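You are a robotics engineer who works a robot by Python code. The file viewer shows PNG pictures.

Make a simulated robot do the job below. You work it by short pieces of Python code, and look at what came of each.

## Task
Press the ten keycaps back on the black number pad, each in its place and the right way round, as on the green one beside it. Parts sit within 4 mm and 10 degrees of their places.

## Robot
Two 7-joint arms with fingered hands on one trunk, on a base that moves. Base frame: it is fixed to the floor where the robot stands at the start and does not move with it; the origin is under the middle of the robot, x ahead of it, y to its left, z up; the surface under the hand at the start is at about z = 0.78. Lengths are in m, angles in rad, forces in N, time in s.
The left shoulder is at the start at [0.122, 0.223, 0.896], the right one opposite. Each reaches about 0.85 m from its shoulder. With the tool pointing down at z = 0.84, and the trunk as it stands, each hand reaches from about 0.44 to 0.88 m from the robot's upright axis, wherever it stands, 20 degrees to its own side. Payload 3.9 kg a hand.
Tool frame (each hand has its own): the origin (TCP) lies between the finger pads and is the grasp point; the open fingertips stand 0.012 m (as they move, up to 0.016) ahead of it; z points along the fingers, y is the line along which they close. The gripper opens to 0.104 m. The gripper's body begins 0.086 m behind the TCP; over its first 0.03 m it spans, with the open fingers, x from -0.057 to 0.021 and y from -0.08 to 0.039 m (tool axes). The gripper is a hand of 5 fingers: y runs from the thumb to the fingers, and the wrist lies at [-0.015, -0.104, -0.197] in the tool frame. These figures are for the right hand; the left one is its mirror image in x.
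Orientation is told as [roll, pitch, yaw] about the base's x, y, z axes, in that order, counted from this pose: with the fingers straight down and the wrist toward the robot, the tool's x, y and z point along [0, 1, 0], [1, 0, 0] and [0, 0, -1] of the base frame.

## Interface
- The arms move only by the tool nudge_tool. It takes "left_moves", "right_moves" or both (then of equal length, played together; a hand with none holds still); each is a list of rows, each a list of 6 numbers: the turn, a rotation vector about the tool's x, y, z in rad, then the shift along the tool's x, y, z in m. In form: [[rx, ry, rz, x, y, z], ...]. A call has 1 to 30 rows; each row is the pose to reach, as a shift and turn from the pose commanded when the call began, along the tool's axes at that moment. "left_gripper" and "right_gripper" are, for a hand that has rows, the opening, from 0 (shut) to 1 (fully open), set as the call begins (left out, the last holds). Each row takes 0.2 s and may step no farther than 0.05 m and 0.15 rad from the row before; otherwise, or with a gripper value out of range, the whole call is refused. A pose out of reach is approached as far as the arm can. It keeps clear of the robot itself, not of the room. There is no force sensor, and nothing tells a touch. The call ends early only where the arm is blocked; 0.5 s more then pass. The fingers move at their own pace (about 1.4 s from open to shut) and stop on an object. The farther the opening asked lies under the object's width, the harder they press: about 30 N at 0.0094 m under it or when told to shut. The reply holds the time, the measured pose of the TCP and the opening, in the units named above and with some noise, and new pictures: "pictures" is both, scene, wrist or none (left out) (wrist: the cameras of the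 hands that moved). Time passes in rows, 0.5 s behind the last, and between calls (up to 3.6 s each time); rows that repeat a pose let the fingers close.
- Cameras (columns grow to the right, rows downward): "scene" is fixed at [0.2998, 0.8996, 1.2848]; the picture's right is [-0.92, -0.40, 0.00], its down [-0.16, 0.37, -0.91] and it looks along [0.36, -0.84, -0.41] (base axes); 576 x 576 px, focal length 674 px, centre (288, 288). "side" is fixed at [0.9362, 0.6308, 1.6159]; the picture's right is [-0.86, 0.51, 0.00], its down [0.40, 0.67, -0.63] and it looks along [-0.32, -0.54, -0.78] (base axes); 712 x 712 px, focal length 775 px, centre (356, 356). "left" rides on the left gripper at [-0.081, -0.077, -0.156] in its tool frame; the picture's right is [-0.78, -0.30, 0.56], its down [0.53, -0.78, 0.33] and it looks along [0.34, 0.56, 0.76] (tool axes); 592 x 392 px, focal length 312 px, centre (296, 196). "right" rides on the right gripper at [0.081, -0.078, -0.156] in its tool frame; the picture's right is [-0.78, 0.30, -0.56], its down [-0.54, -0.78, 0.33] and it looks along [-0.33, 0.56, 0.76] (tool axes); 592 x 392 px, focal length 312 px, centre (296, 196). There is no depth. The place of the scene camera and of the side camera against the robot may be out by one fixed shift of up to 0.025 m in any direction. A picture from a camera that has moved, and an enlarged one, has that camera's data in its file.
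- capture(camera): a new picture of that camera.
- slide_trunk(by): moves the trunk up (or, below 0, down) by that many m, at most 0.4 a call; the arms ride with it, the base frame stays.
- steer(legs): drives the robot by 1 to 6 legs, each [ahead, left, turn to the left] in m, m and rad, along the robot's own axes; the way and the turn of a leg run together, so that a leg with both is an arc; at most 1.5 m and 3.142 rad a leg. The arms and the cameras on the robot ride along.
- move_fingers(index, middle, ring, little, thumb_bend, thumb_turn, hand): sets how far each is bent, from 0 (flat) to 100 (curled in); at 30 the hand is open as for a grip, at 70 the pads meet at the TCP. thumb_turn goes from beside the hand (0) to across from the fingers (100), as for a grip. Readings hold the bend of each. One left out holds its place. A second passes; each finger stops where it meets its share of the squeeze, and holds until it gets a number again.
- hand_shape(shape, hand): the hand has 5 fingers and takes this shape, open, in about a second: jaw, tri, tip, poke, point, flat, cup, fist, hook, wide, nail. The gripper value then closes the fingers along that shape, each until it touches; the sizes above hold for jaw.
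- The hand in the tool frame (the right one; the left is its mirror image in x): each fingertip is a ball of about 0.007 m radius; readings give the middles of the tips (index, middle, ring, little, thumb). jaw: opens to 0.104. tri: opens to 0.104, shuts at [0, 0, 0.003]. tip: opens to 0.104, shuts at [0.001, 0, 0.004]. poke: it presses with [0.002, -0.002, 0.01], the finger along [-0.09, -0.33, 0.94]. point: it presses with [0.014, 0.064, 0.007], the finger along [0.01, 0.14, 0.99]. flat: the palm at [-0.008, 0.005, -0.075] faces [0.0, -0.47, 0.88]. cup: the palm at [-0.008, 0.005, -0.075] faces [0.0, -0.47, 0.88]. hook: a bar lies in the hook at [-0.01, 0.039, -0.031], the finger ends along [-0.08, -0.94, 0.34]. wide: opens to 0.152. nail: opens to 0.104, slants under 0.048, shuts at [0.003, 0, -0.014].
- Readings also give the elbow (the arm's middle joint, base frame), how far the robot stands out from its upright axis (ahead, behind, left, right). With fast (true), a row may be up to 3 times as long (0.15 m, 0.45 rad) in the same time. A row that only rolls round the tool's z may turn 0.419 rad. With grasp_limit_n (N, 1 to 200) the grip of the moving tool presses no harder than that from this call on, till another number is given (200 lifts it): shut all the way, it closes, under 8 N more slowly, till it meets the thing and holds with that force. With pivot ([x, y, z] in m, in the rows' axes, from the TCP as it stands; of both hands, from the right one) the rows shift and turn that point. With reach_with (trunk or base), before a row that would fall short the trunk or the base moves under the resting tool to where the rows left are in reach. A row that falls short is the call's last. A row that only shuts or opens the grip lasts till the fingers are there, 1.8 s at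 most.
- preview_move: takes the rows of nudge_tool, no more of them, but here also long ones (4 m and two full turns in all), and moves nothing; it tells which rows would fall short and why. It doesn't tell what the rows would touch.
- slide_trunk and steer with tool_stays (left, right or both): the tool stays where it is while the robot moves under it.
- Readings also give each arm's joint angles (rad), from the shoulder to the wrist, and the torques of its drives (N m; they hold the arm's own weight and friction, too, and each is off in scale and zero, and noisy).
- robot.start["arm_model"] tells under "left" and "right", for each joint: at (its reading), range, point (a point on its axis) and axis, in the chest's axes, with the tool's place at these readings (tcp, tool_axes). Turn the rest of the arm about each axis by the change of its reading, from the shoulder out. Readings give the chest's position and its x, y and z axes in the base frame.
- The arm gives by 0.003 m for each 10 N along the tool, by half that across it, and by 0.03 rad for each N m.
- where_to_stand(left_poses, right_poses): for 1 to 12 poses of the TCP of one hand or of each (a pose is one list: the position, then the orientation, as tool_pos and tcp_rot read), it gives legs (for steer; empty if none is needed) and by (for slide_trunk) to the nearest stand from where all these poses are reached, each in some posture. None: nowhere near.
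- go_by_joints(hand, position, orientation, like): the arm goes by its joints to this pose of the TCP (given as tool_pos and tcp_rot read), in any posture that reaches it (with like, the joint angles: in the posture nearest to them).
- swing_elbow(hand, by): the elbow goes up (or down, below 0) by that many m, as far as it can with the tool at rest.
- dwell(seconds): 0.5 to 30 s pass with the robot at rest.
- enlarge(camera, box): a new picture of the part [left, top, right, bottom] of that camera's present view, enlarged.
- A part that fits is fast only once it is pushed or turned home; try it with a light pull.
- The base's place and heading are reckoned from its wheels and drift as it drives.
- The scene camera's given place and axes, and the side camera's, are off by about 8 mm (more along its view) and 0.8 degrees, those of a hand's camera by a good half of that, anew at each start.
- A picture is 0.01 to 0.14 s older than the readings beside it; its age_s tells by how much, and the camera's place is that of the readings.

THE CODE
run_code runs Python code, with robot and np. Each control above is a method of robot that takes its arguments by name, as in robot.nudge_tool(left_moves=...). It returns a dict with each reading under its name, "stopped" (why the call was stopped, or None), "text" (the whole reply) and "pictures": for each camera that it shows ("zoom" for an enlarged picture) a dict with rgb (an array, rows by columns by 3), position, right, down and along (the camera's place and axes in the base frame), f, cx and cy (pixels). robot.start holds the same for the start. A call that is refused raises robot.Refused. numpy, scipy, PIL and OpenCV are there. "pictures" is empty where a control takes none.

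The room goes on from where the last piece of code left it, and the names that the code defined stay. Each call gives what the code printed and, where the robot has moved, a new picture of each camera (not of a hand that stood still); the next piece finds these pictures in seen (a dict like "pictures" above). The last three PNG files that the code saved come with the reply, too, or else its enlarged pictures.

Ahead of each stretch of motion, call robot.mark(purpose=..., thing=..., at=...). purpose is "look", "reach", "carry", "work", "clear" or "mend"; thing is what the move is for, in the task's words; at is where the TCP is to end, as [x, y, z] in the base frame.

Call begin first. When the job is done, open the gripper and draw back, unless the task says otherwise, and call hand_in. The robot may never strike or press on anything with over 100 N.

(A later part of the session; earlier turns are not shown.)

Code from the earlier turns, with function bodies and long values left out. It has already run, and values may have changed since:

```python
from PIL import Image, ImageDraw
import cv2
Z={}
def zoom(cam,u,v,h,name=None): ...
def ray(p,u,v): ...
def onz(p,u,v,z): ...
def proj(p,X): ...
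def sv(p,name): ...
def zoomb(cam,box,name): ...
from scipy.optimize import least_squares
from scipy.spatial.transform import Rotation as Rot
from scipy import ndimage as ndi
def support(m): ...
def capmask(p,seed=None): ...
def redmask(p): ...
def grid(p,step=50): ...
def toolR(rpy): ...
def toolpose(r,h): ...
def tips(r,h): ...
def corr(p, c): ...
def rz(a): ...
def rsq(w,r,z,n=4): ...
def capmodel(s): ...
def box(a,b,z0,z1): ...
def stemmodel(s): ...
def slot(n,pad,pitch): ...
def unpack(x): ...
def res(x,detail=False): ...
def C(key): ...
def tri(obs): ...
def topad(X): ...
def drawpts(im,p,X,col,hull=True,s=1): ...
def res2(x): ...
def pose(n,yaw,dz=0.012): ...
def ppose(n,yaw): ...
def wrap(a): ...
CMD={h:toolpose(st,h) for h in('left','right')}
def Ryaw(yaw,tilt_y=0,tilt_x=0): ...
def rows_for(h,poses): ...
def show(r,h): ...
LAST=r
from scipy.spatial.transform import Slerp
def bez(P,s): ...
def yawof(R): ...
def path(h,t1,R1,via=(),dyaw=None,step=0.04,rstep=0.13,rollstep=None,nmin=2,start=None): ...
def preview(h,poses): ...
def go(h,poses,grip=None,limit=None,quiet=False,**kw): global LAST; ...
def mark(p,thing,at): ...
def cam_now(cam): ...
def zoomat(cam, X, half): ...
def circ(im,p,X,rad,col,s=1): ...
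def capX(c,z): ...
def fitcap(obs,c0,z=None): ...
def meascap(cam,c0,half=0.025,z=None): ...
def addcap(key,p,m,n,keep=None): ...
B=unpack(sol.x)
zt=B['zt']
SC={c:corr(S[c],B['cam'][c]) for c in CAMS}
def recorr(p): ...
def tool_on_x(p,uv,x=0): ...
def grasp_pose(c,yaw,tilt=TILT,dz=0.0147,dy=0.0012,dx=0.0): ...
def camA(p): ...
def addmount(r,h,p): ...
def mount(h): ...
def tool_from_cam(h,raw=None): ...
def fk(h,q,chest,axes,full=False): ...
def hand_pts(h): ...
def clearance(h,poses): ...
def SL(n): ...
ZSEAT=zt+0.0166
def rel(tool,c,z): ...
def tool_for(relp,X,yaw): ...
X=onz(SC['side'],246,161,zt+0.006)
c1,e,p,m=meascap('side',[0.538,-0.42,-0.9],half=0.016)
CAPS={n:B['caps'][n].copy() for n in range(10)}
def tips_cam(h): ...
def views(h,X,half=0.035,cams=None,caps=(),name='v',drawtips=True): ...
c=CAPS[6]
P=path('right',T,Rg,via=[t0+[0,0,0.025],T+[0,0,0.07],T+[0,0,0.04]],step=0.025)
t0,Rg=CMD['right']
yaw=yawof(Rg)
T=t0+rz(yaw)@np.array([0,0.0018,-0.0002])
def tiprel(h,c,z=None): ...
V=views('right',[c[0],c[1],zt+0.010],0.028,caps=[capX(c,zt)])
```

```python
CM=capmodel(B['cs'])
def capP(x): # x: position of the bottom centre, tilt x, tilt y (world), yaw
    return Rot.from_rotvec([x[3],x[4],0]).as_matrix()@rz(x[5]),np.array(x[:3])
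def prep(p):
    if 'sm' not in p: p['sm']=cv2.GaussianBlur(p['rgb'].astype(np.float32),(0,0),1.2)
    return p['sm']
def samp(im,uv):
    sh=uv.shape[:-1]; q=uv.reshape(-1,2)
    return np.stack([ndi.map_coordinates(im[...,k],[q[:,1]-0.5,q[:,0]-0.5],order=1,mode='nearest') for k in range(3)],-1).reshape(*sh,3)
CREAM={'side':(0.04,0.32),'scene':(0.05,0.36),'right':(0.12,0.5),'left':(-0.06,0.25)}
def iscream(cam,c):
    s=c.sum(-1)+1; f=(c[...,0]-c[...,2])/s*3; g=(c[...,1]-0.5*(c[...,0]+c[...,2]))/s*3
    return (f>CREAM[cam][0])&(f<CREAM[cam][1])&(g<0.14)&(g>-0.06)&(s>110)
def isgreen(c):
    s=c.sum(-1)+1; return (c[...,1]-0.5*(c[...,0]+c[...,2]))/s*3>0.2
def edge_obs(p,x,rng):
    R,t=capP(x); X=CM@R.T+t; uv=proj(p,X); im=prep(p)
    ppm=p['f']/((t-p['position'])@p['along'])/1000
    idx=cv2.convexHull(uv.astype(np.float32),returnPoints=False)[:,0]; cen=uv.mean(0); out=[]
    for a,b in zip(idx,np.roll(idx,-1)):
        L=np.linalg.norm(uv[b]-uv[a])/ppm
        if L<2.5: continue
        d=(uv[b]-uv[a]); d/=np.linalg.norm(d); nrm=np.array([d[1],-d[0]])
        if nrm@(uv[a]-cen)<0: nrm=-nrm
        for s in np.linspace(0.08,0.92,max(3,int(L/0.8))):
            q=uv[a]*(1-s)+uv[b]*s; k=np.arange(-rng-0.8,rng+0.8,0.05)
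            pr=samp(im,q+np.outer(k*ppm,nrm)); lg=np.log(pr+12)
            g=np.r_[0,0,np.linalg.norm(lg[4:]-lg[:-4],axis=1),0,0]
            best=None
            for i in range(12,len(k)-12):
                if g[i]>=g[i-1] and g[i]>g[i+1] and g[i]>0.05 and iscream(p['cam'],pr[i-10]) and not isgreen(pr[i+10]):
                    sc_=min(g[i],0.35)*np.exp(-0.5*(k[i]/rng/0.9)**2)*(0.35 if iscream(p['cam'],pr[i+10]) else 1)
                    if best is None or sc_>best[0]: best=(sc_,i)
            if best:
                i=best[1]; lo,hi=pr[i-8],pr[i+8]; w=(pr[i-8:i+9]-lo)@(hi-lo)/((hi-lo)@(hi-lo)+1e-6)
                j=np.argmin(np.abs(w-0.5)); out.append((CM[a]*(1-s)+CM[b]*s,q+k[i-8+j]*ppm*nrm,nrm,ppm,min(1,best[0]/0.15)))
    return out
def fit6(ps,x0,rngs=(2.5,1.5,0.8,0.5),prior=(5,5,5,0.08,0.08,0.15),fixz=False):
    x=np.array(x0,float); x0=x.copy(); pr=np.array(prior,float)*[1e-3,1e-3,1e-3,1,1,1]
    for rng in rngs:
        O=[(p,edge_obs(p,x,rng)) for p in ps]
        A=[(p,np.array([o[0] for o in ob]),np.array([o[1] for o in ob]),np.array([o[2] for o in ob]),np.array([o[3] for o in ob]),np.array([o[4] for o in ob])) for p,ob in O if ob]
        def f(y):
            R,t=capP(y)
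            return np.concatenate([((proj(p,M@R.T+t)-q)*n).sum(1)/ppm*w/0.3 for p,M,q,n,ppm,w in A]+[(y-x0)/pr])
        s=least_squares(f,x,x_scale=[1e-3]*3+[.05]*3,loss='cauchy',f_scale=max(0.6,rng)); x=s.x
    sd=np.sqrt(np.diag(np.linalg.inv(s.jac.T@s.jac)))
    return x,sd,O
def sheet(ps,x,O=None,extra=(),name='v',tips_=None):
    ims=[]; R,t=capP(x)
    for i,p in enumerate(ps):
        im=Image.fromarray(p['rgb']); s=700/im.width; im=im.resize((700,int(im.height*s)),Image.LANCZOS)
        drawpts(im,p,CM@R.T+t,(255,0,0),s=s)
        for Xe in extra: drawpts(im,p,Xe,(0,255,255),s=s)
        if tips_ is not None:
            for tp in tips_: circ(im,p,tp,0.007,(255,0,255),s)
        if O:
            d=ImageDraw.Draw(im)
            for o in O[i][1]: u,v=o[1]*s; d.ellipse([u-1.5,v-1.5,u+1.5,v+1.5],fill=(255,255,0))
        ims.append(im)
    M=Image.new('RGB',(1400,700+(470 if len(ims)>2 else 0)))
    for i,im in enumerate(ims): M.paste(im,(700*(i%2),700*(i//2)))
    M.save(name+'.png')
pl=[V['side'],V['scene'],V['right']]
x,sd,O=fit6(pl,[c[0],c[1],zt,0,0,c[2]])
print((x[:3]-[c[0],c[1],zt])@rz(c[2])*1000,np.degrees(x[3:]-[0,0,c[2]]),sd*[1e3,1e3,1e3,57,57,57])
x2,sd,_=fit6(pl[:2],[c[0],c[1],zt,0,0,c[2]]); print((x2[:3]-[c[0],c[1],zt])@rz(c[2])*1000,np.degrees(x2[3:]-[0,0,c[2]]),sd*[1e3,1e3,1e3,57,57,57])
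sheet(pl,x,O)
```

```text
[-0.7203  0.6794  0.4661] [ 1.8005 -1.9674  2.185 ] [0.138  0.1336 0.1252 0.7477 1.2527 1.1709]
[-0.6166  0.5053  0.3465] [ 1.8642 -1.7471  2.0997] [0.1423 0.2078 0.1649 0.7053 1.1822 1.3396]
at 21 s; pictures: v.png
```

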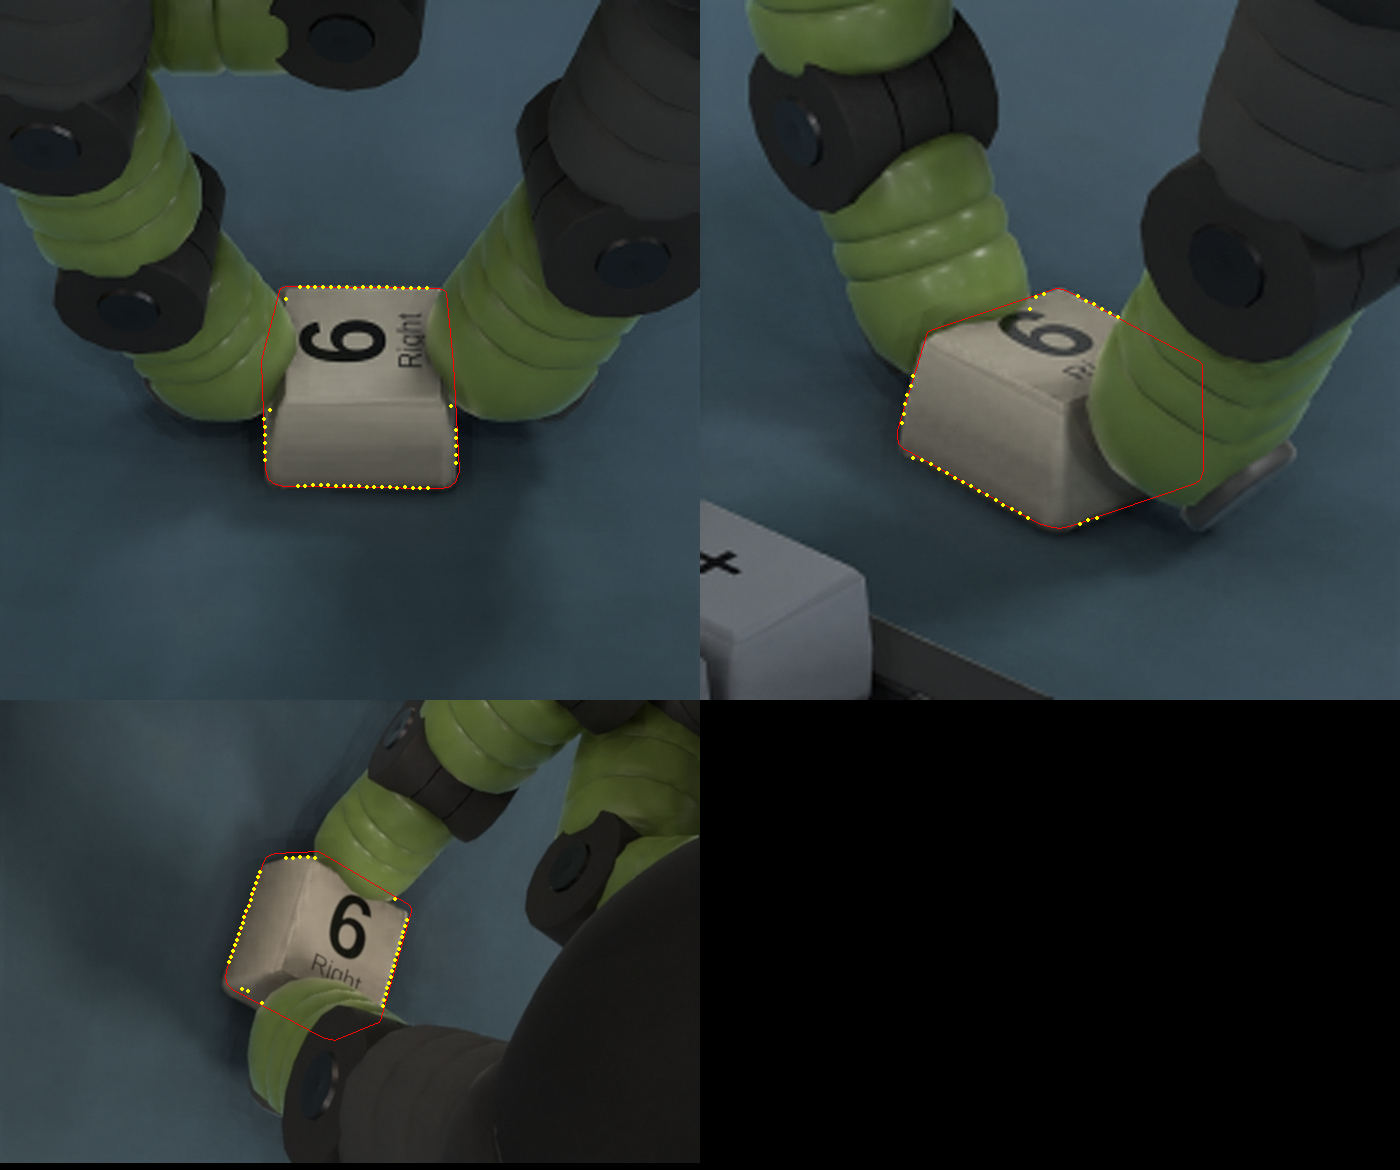

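```python
def asview(key):
    p=corr(Z[key],B['cam'][key.split('_')[0]]); p['cam']=key.split('_')[0]; p['raw']=Z[key]; return p
EO=[]
for n in (6,7,0,9,5,2,8):
    c_=B['caps'][n]
    for cam in('side','scene'):
        p=asview(f'{cam}_{n}'); ob=edge_obs(p,[c_[0],c_[1],zt,0,0,c_[2]],0.8)
        EO.append((n,p,np.array([o[1] for o in ob]),np.array([o[2] for o in ob]),np.array([o[3] for o in ob])))
def fsh(y):
    cm=capmodel(y[:7])+[0,0,y[7]]; out=[]
    for n,p,q,nr,ppm in EO:
        c_=B['caps'][n]; uv=proj(p,cm@rz(c_[2]).T+[c_[0],c_[1],zt])
        out.append(((uv@nr.T).max(0)-(q*nr).sum(1))/ppm)
    return np.r_[np.concatenate(out),(y-np.r_[B['cs'],0])/0.002]
print(np.mean(fsh(np.r_[B['cs'],0])),np.std(fsh(np.r_[B['cs'],0])))
s=least_squares(fsh,np.r_[B['cs'],0],x_scale=1e-3,loss='soft_l1',f_scale=0.15); print(s.x*1000,np.std(s.fun))
CM0=CM.copy(); CM=capmodel(s.x[:7])+[0,0,s.x[7]]
for n in (6,7,0,9,5):
    c_=B['caps'][n]; x,sd,O=fit6([asview(f'side_{n}'),asview(f'scene_{n}')],[c_[0]+.001,c_[1],zt+.001,0,0,c_[2]])
    print(n,(x[:3]-[c_[0],c_[1],zt])@rz(c_[2])*1000,np.degrees(x[3:]-[0,0,c_[2]]))
x,sd,O=fit6(pl[:2],[c[0],c[1],zt,0,0,c[2]])
print((x[:3]-[c[0],c[1],zt])@rz(c[2])*1000,np.degrees(x[3:]-[0,0,c[2]]),sd*[1e3,1e3,1e3,57,57,57])
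```

```text
0.09516441005802602 0.19246146101268022
[17.8553 15.2784  9.7569  1.3939  0.7177  1.7086 -0.025   0.3982] 0.10873407588886021
6 [-0.0351  0.0054 -0.0193] [ 0.4519  0.0127 -0.1492]
7 [0.0557 0.0828 0.0264] [-0.0794  0.4001 -0.9839]
0 [ 0.0061 -0.0282 -0.0213] [-0.2958  0.1964 -0.1919]
9 [-0.028  -0.0261  0.0415] [-0.2552  0.455  -0.2405]
5 [-0.055  -0.0199 -0.0087] [0.4382 0.0189 0.1214]
[-0.6327  0.3242  0.1345] [ 0.0774 -0.3352  1.8732] [0.1698 0.1858 0.1845 0.8247 1.2413 1.3778]
at 21 s; pictures: none, as the robot has not moved
```

```python
def rel6(h,x):
    t,R=CMD[h]; Rc,tc=capP(x); return R.T@(tc-t),R.T@Rc
PY=B['pad'][2]
def report(n,x,sd=None):
    d=(x[:3]-SL(n)-[0,0,ZSEAT])@rz(PY)*1000; tl=np.degrees(np.r_[x[3:5],0]@rz(PY))[:2]
    print(f'cap {n}: up {d[0]:.2f} left {d[1]:.2f} above seat {d[2]:.2f} tilt {tl.round(1)} yaw {np.degrees(wrap(x[5]-PY)):.1f}', '' if sd is None else (sd*[1e3,1e3,1e3,57,57,57]).round(2))
def stemX(n): return stemmodel(B['ss'])@rz(PY).T+SL(n)+[0,0,B['zs']]
def measure(h,n,x0,cams=('side','scene'),half=0.024,hand=True,**kw):
    X=np.array(x0[:3])+[0,0,0.003]
    ps=[zoomat(cam,X,half) for cam in cams]
    x,sd,O=fit6(ps,x0,**kw); report(n,x,sd)
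    if hand and h not in cams: p=zoomat(h,X,half*1.2); ps=ps+[p]; O=O+[(p,[])]
    sheet(ps,x,O,extra=[stemX(n)]); return x,ps
x[3:5]=0
REL=rel6('right',x)
T,Rp=tool_for(REL,SL(6)+[0,0,ZSEAT+0.012],PY); t0=CMD['right'][0]
P=path('right',T,Rp,via=[t0+[0,0,0.055],t0+[0,0,0.05],T+[0,0,0.02]],step=0.02)
print(np.array([p[0] for p in P])); 
mark('carry','keycap 6',T-[0,0,0.010])
r=go('right',P)
x,ps=measure('right',6,[*SL(6)[:2],ZSEAT+0.012,0,0,PY])
```

```text
[[ 0.4686 -0.0451  0.7969]
 [ 0.4688 -0.0448  0.8102]
 [ 0.4715 -0.0409  0.8291]
 [ 0.4813 -0.0269  0.8382]
 [ 0.4926 -0.0106  0.8388]
 [ 0.5039  0.0057  0.8365]
 [ 0.5148  0.0213  0.8317]
 [ 0.5213  0.0306  0.825 ]
 [ 0.5222  0.0319  0.821 ]]
t 23.1 stopped None pos [0.5215, 0.0313, 0.8217] rot [-0.006, 0.024, -0.462] gap 0.0105
 cmd [0.5222 0.0319 0.821 ] [ 0.      0.0175 -0.4602]
 bend [66.0, 97.0, 98.0, 99.0, 64.0, 100.0] tips [0.0004, 0.0105, 0.0045] [0.0006, -0.0145, 0.0025]
 q [2.543, 0.103, -1.733, 1.758, -1.59, 1.677, -1.1] tau [13.59, 1.6, 5.63, -2.92, -0.79, 0.19, 0.12] elbow [0.3999, -0.2392, 1.0704]
cap 6: up -0.41 left 0.38 above seat 11.20 tilt [-1.8  0.5] yaw 1.8 [0.19 0.18 0.21 1.7  1.32 1.32]
at 23 s; pictures: scene, right, side, v.png
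```

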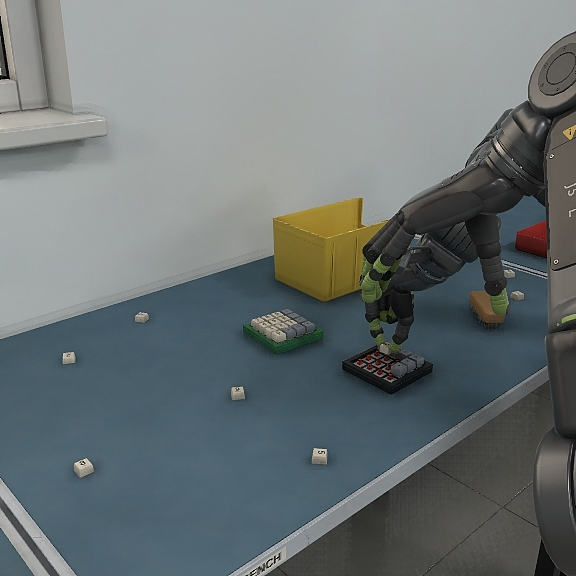

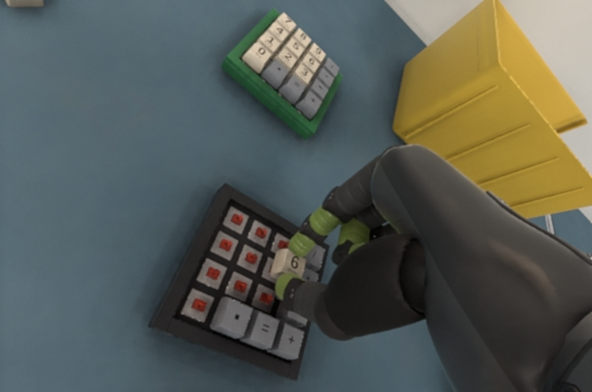

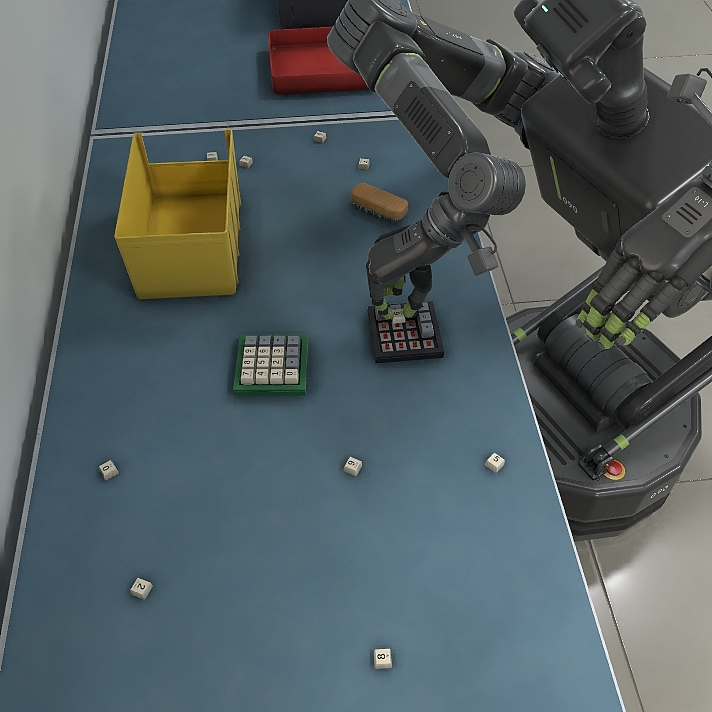

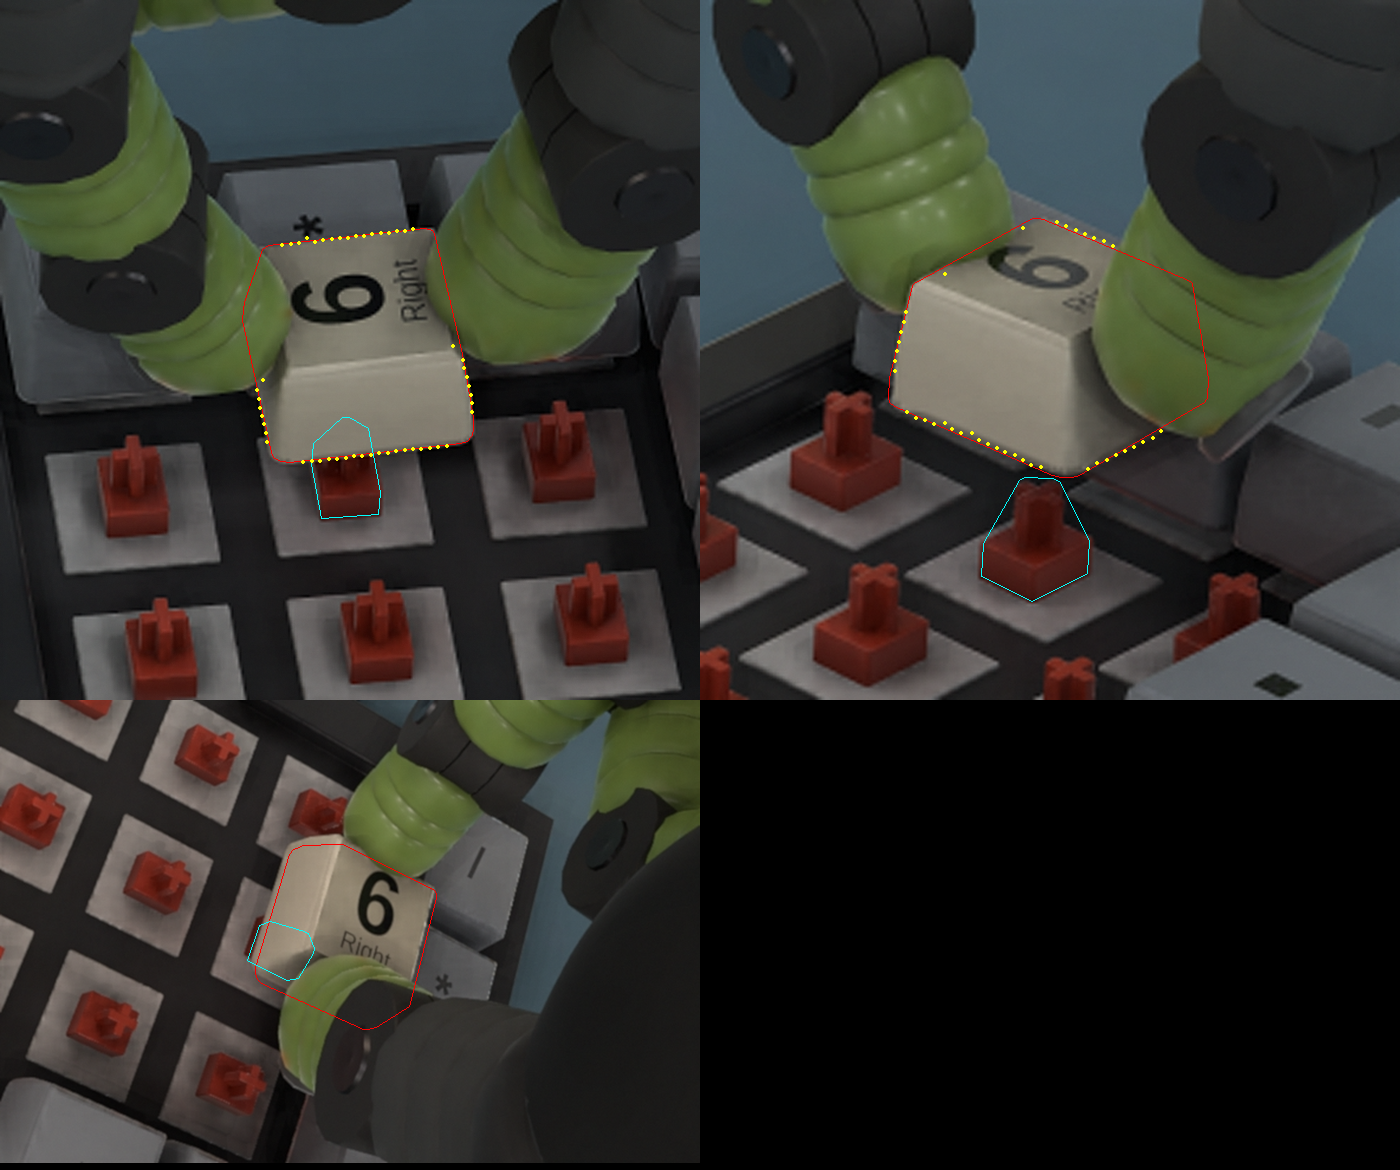

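```python
def lower(h,n,x,above,rows=3,tilt=True):
    y=x.copy()
    if not tilt: y[3:5]=0
    T,Rp=tool_for(rel6(h,y),SL(n)+[0,0,ZSEAT+above],PY); t0,Ra=CMD[h]
    sl=Slerp([0,1],Rot.from_matrix([Ra,Rp])); P=[]
    for k in range(1,rows+1):
        a=min(1,k/max(1,rows-1)*1.2); b=(1-np.cos(np.pi*k/rows))/2
        P.append((np.r_[t0[:2]+(T[:2]-t0[:2])*a,t0[2]+(T[2]-t0[2])*b],sl(a).as_matrix()))
    return P
P=lower('right',6,x,0.0015,rows=4,tilt=False); print(np.array([p[0] for p in P]))
r=go('right',P); print(tool_from_cam('right')[0])
x,ps=measure('right',6,[*SL(6)[:2],ZSEAT+0.0025,0,0,PY])
```

```text
[[0.5223 0.0316 0.8195]
 [0.5223 0.0314 0.8161]
 [0.5224 0.0313 0.8127]
 [0.5224 0.0313 0.8113]]
t 24.3 stopped None pos [0.5203, 0.0318, 0.8133] rot [-0.002, 0.017, -0.49] gap 0.0104
 cmd [0.5224 0.0313 0.8113] [ 0.      0.0175 -0.4917]
 bend [66.0, 97.0, 98.0, 99.0, 64.0, 100.0] tips [0.0004, 0.0105, 0.0045] [0.0007, -0.0156, 0.0025]
 q [2.531, 0.094, -1.749, 1.766, -1.6, 1.679, -1.056] tau [12.86, 1.91, 5.07, -2.86, -0.84, 0.14, 0.04] elbow [0.4018, -0.2329, 1.0618]
[0.5212 0.0305 0.8125]
cap 6: up -0.32 left 0.24 above seat 1.51 tilt [-5.   0.5] yaw -3.6 [0.18 0.17 0.2  1.32 1.61 1.51]
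at 24 s; pictures: scene, right, side, v.png
```

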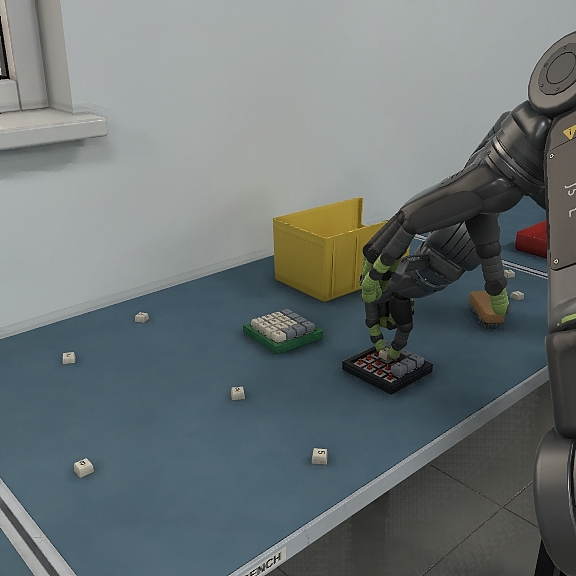

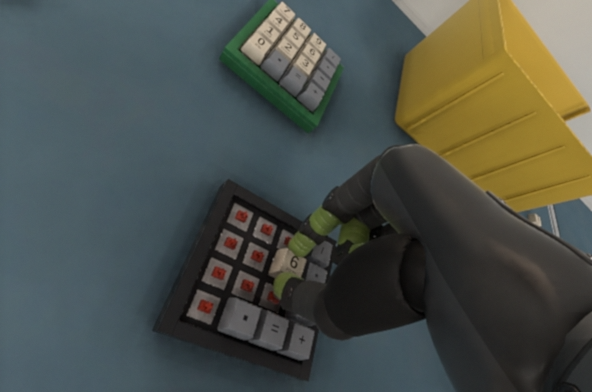

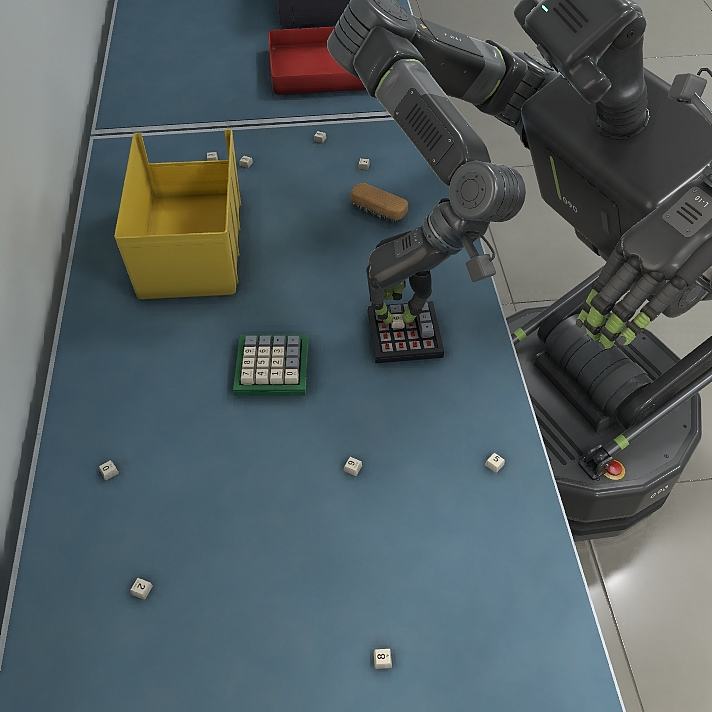

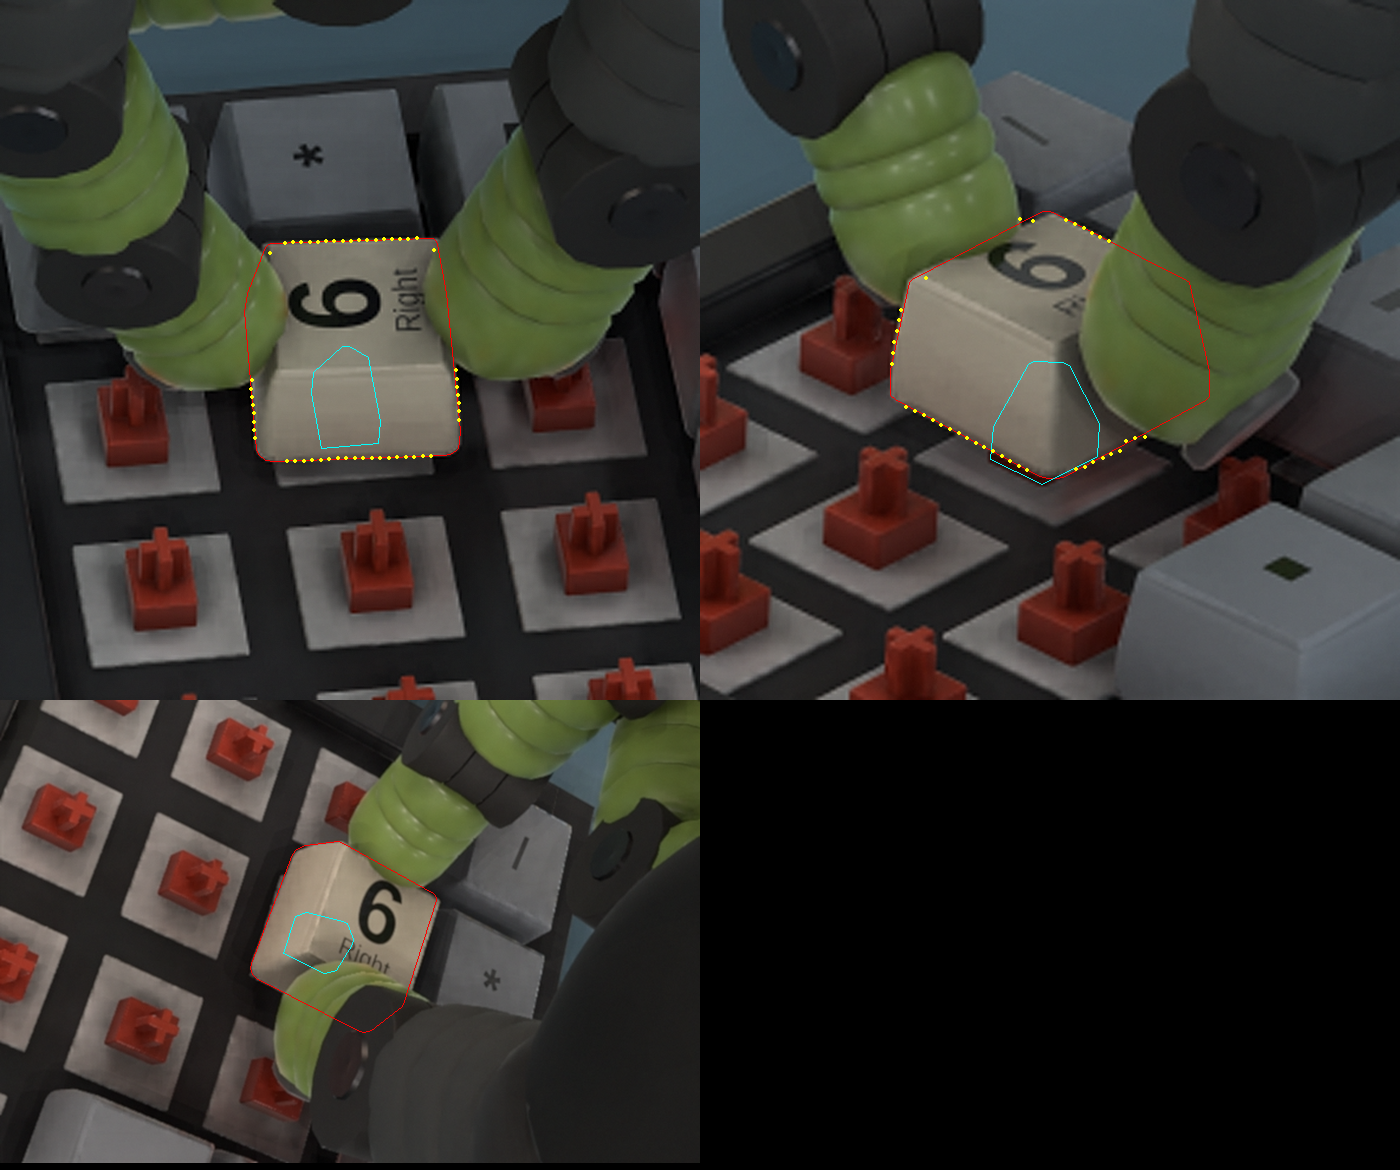

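```python
r=go('right',[CMD['right']],grip=0.22)
x,ps=measure('right',6,x)
```

```text
t 25.9 stopped None pos [0.5205, 0.032, 0.813] rot [-0.002, 0.017, -0.49] gap 0.0224
 cmd [0.5224 0.0313 0.8113] [ 0.      0.0175 -0.4917]
 bend [60.0, 93.0, 95.0, 97.0, 61.0, 100.0] tips [0.0, 0.0198, 0.0043] [-0.0005, -0.0209, 0.0034]
 q [2.531, 0.093, -1.749, 1.765, -1.6, 1.677, -1.056] tau [13.41, 2.2, 5.38, -2.93, -0.72, 0.27, 0.08] elbow [0.4018, -0.2329, 1.0618]
cap 6: up -0.07 left 0.06 above seat 0.67 tilt [-2.6  0.4] yaw -3.9 [0.1  0.15 0.12 0.92 1.1  0.89]
at 26 s; pictures: scene, right, side, v.png
```

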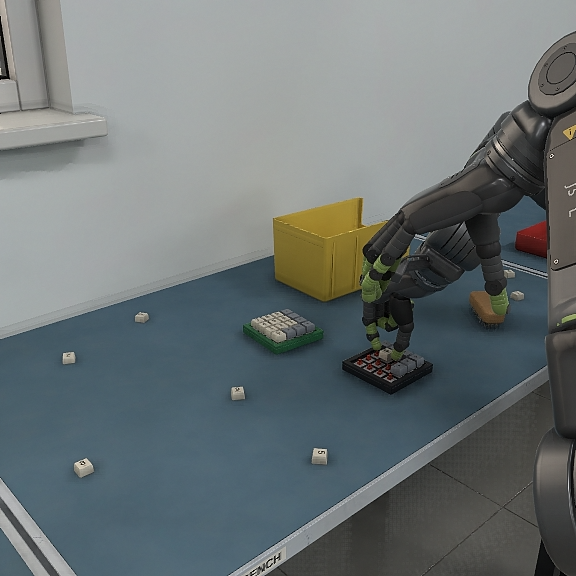

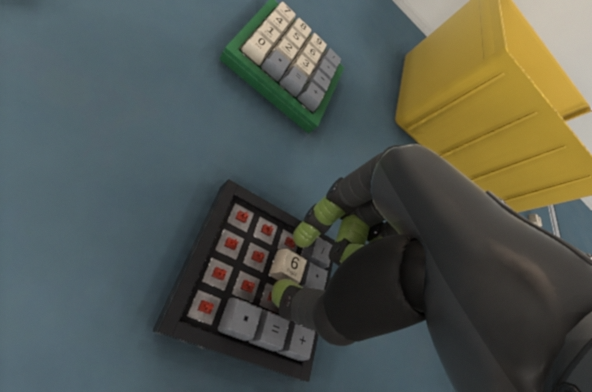

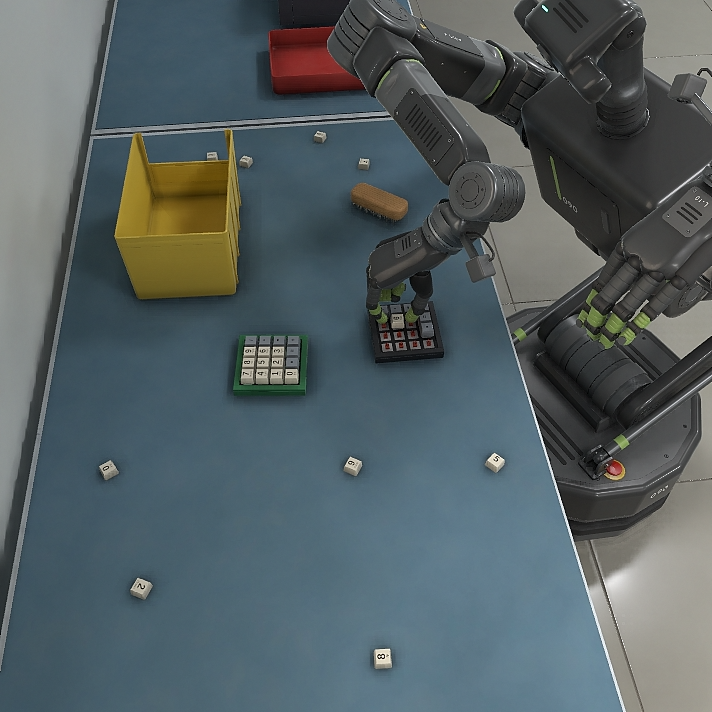

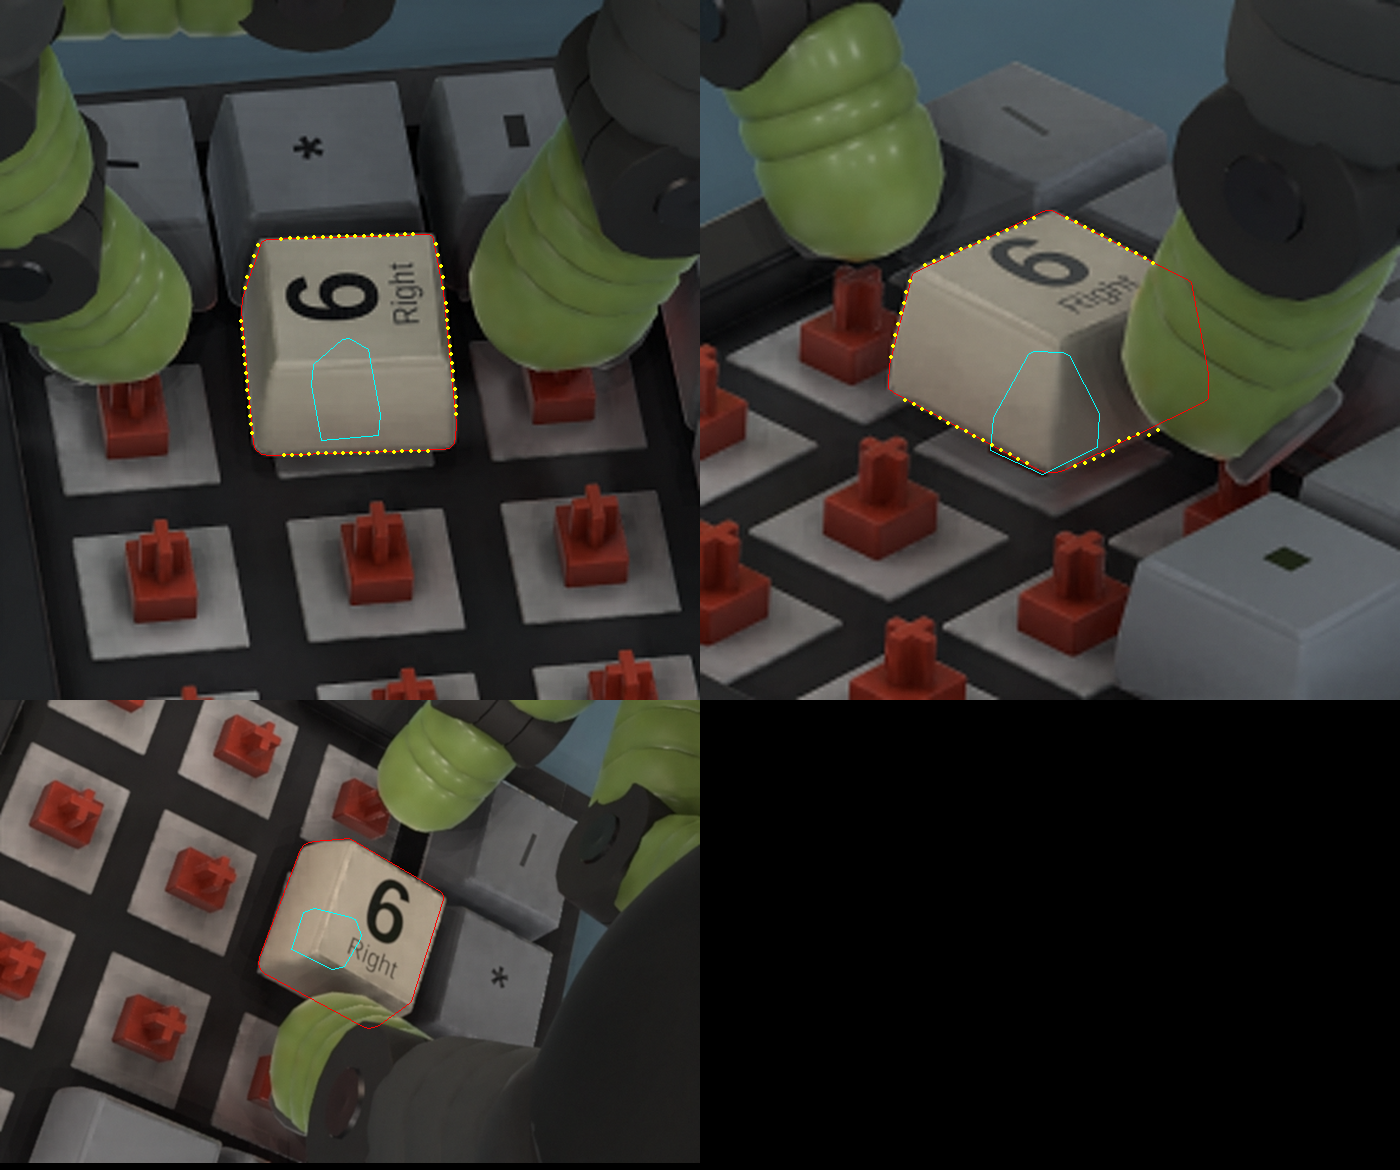

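```python
def press_pose(h,n,yaw,z,off=np.zeros(3),tilt=np.radians(-3)):
    sx=1 if h=='right' else -1
    R=Ryaw(yaw,0,tilt); pt=R@np.array([sx*0.00125,-0.0003,0.0035])
    return np.r_[SL(n)[:2]-pt[:2]+off[:2],z],R
tc,Rc=tool_from_cam('right'); OFF=CMD['right'][0]-tc; print(OFF)
t0,Ra=CMD['right']; yaw=yawof(Ra)
Th,Rh=press_pose('right',6,yaw,0.8215,OFF)
mark('work','keycap 6',[*Th[:2],0.812])
r=go('right',[(t0+[0,0,0.005],Ra),(Th,Rh)],quiet=True)
q0=r
r=go('right',[(Th,Rh),(Th,Rh)]+[(np.r_[Th[:2],z],Rh) for z in(0.8185,0.8155,0.813,0.8115)],grip=0,limit=10)
print(tool_from_cam('right')[0],q0['right_joint torques'])
x,ps=measure('right',6,x)
```

```text
[ 0.001   0.0006 -0.0009]
t 29.1 stopped None pos [0.5191, 0.0321, 0.8153] rot [0.001, -0.055, -0.491] gap 0.0003
 cmd [0.5205 0.0309 0.8115] [ 0.     -0.0524 -0.4917]
 bend [70.0, 98.0, 100.0, 100.0, 70.0, 100.0] tips [0.0035, 0.0014, 0.0041] [-0.0022, -0.0049, 0.0036]
 q [2.55, 0.068, -1.763, 1.792, -1.634, 1.696, -1.012] tau [11.32, 1.42, 4.13, -2.35, 0.07, 0.58, -0.03] elbow [0.3983, -0.2281, 1.07]
[0.5201 0.031  0.8149] [13.41, 1.96, 4.87, -3.02, -0.86, 0.4, 0.11]
cap 6: up 0.05 left 0.03 above seat -3.82 tilt [-0.3 -0.9] yaw 5.1 [0.11 0.18 0.14 1.36 0.86 0.71]
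at 29 s; pictures: scene, right, side, v.png
```

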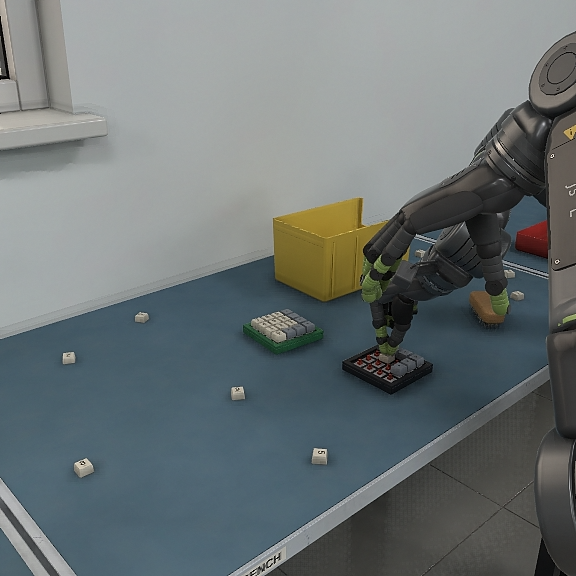

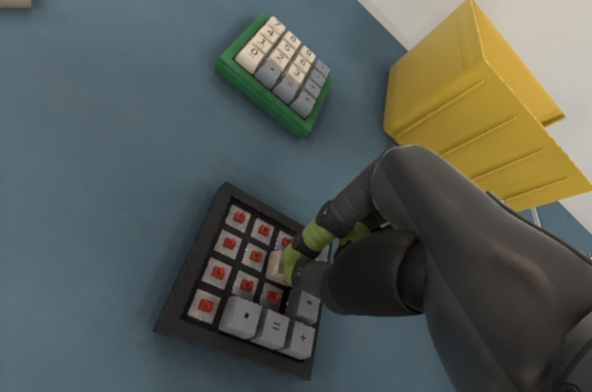

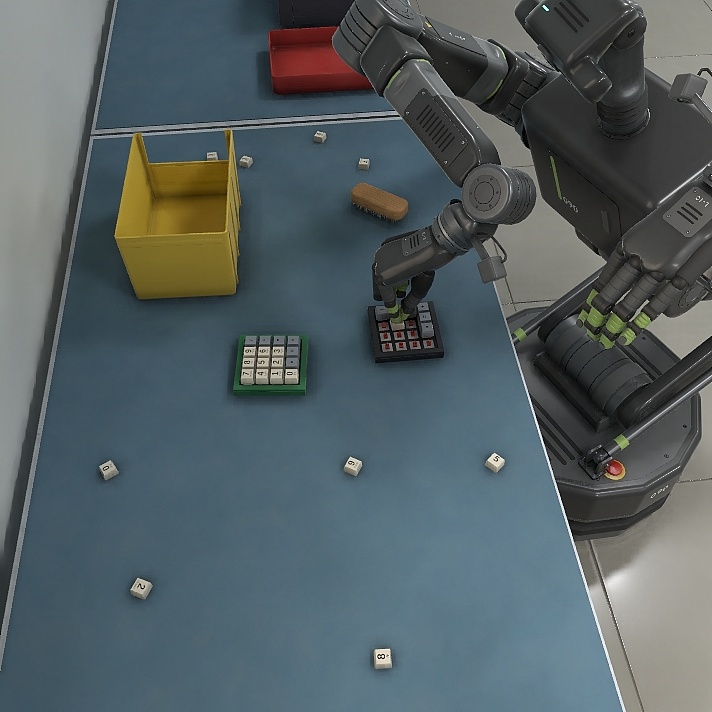

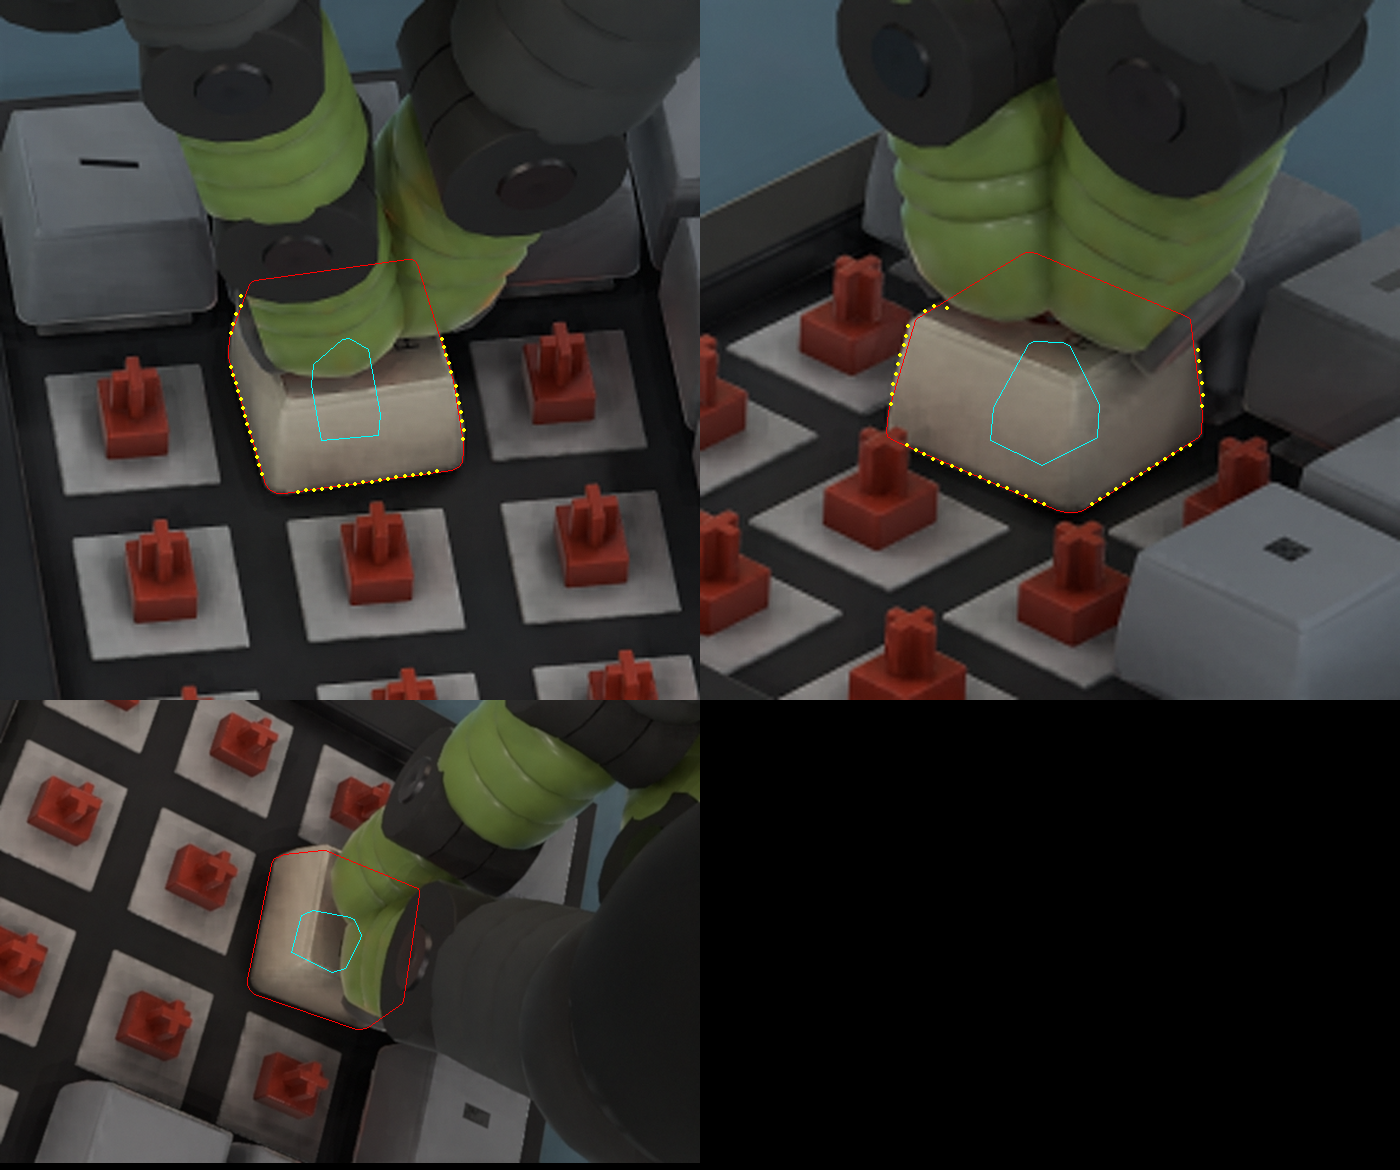

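```python
t0,Ra=CMD['right']
r=go('right',[(t0-[0,0,0.0015],Ra),(t0-[0,0,0.003],Ra)])
print(tool_from_cam('right')[0])
x,ps=measure('right',6,x)
```

```text
t 30.0 stopped None pos [0.5202, 0.0313, 0.8146] rot [0.002, -0.055, -0.491] gap 0.0003
 cmd [0.5205 0.0309 0.8085] [ 0.     -0.0524 -0.4917]
 bend [68.0, 97.0, 98.0, 99.0, 70.0, 100.0] tips [0.0017, 0.0032, 0.0041] [-0.002, -0.0068, 0.0032]
 q [2.55, 0.07, -1.763, 1.794, -1.637, 1.696, -1.011] tau [9.74, 0.99, 3.15, -2.19, 0.08, 0.24, -0.03] elbow [0.4023, -0.2266, 1.0667]
[0.5189 0.0307 0.8121]
cap 6: up -0.00 left 0.12 above seat -3.86 tilt [ 0.5 -0.6] yaw 4.9 [0.11 0.18 0.13 1.23 0.82 0.7 ]
at 30 s; pictures: scene, side, v.png
```

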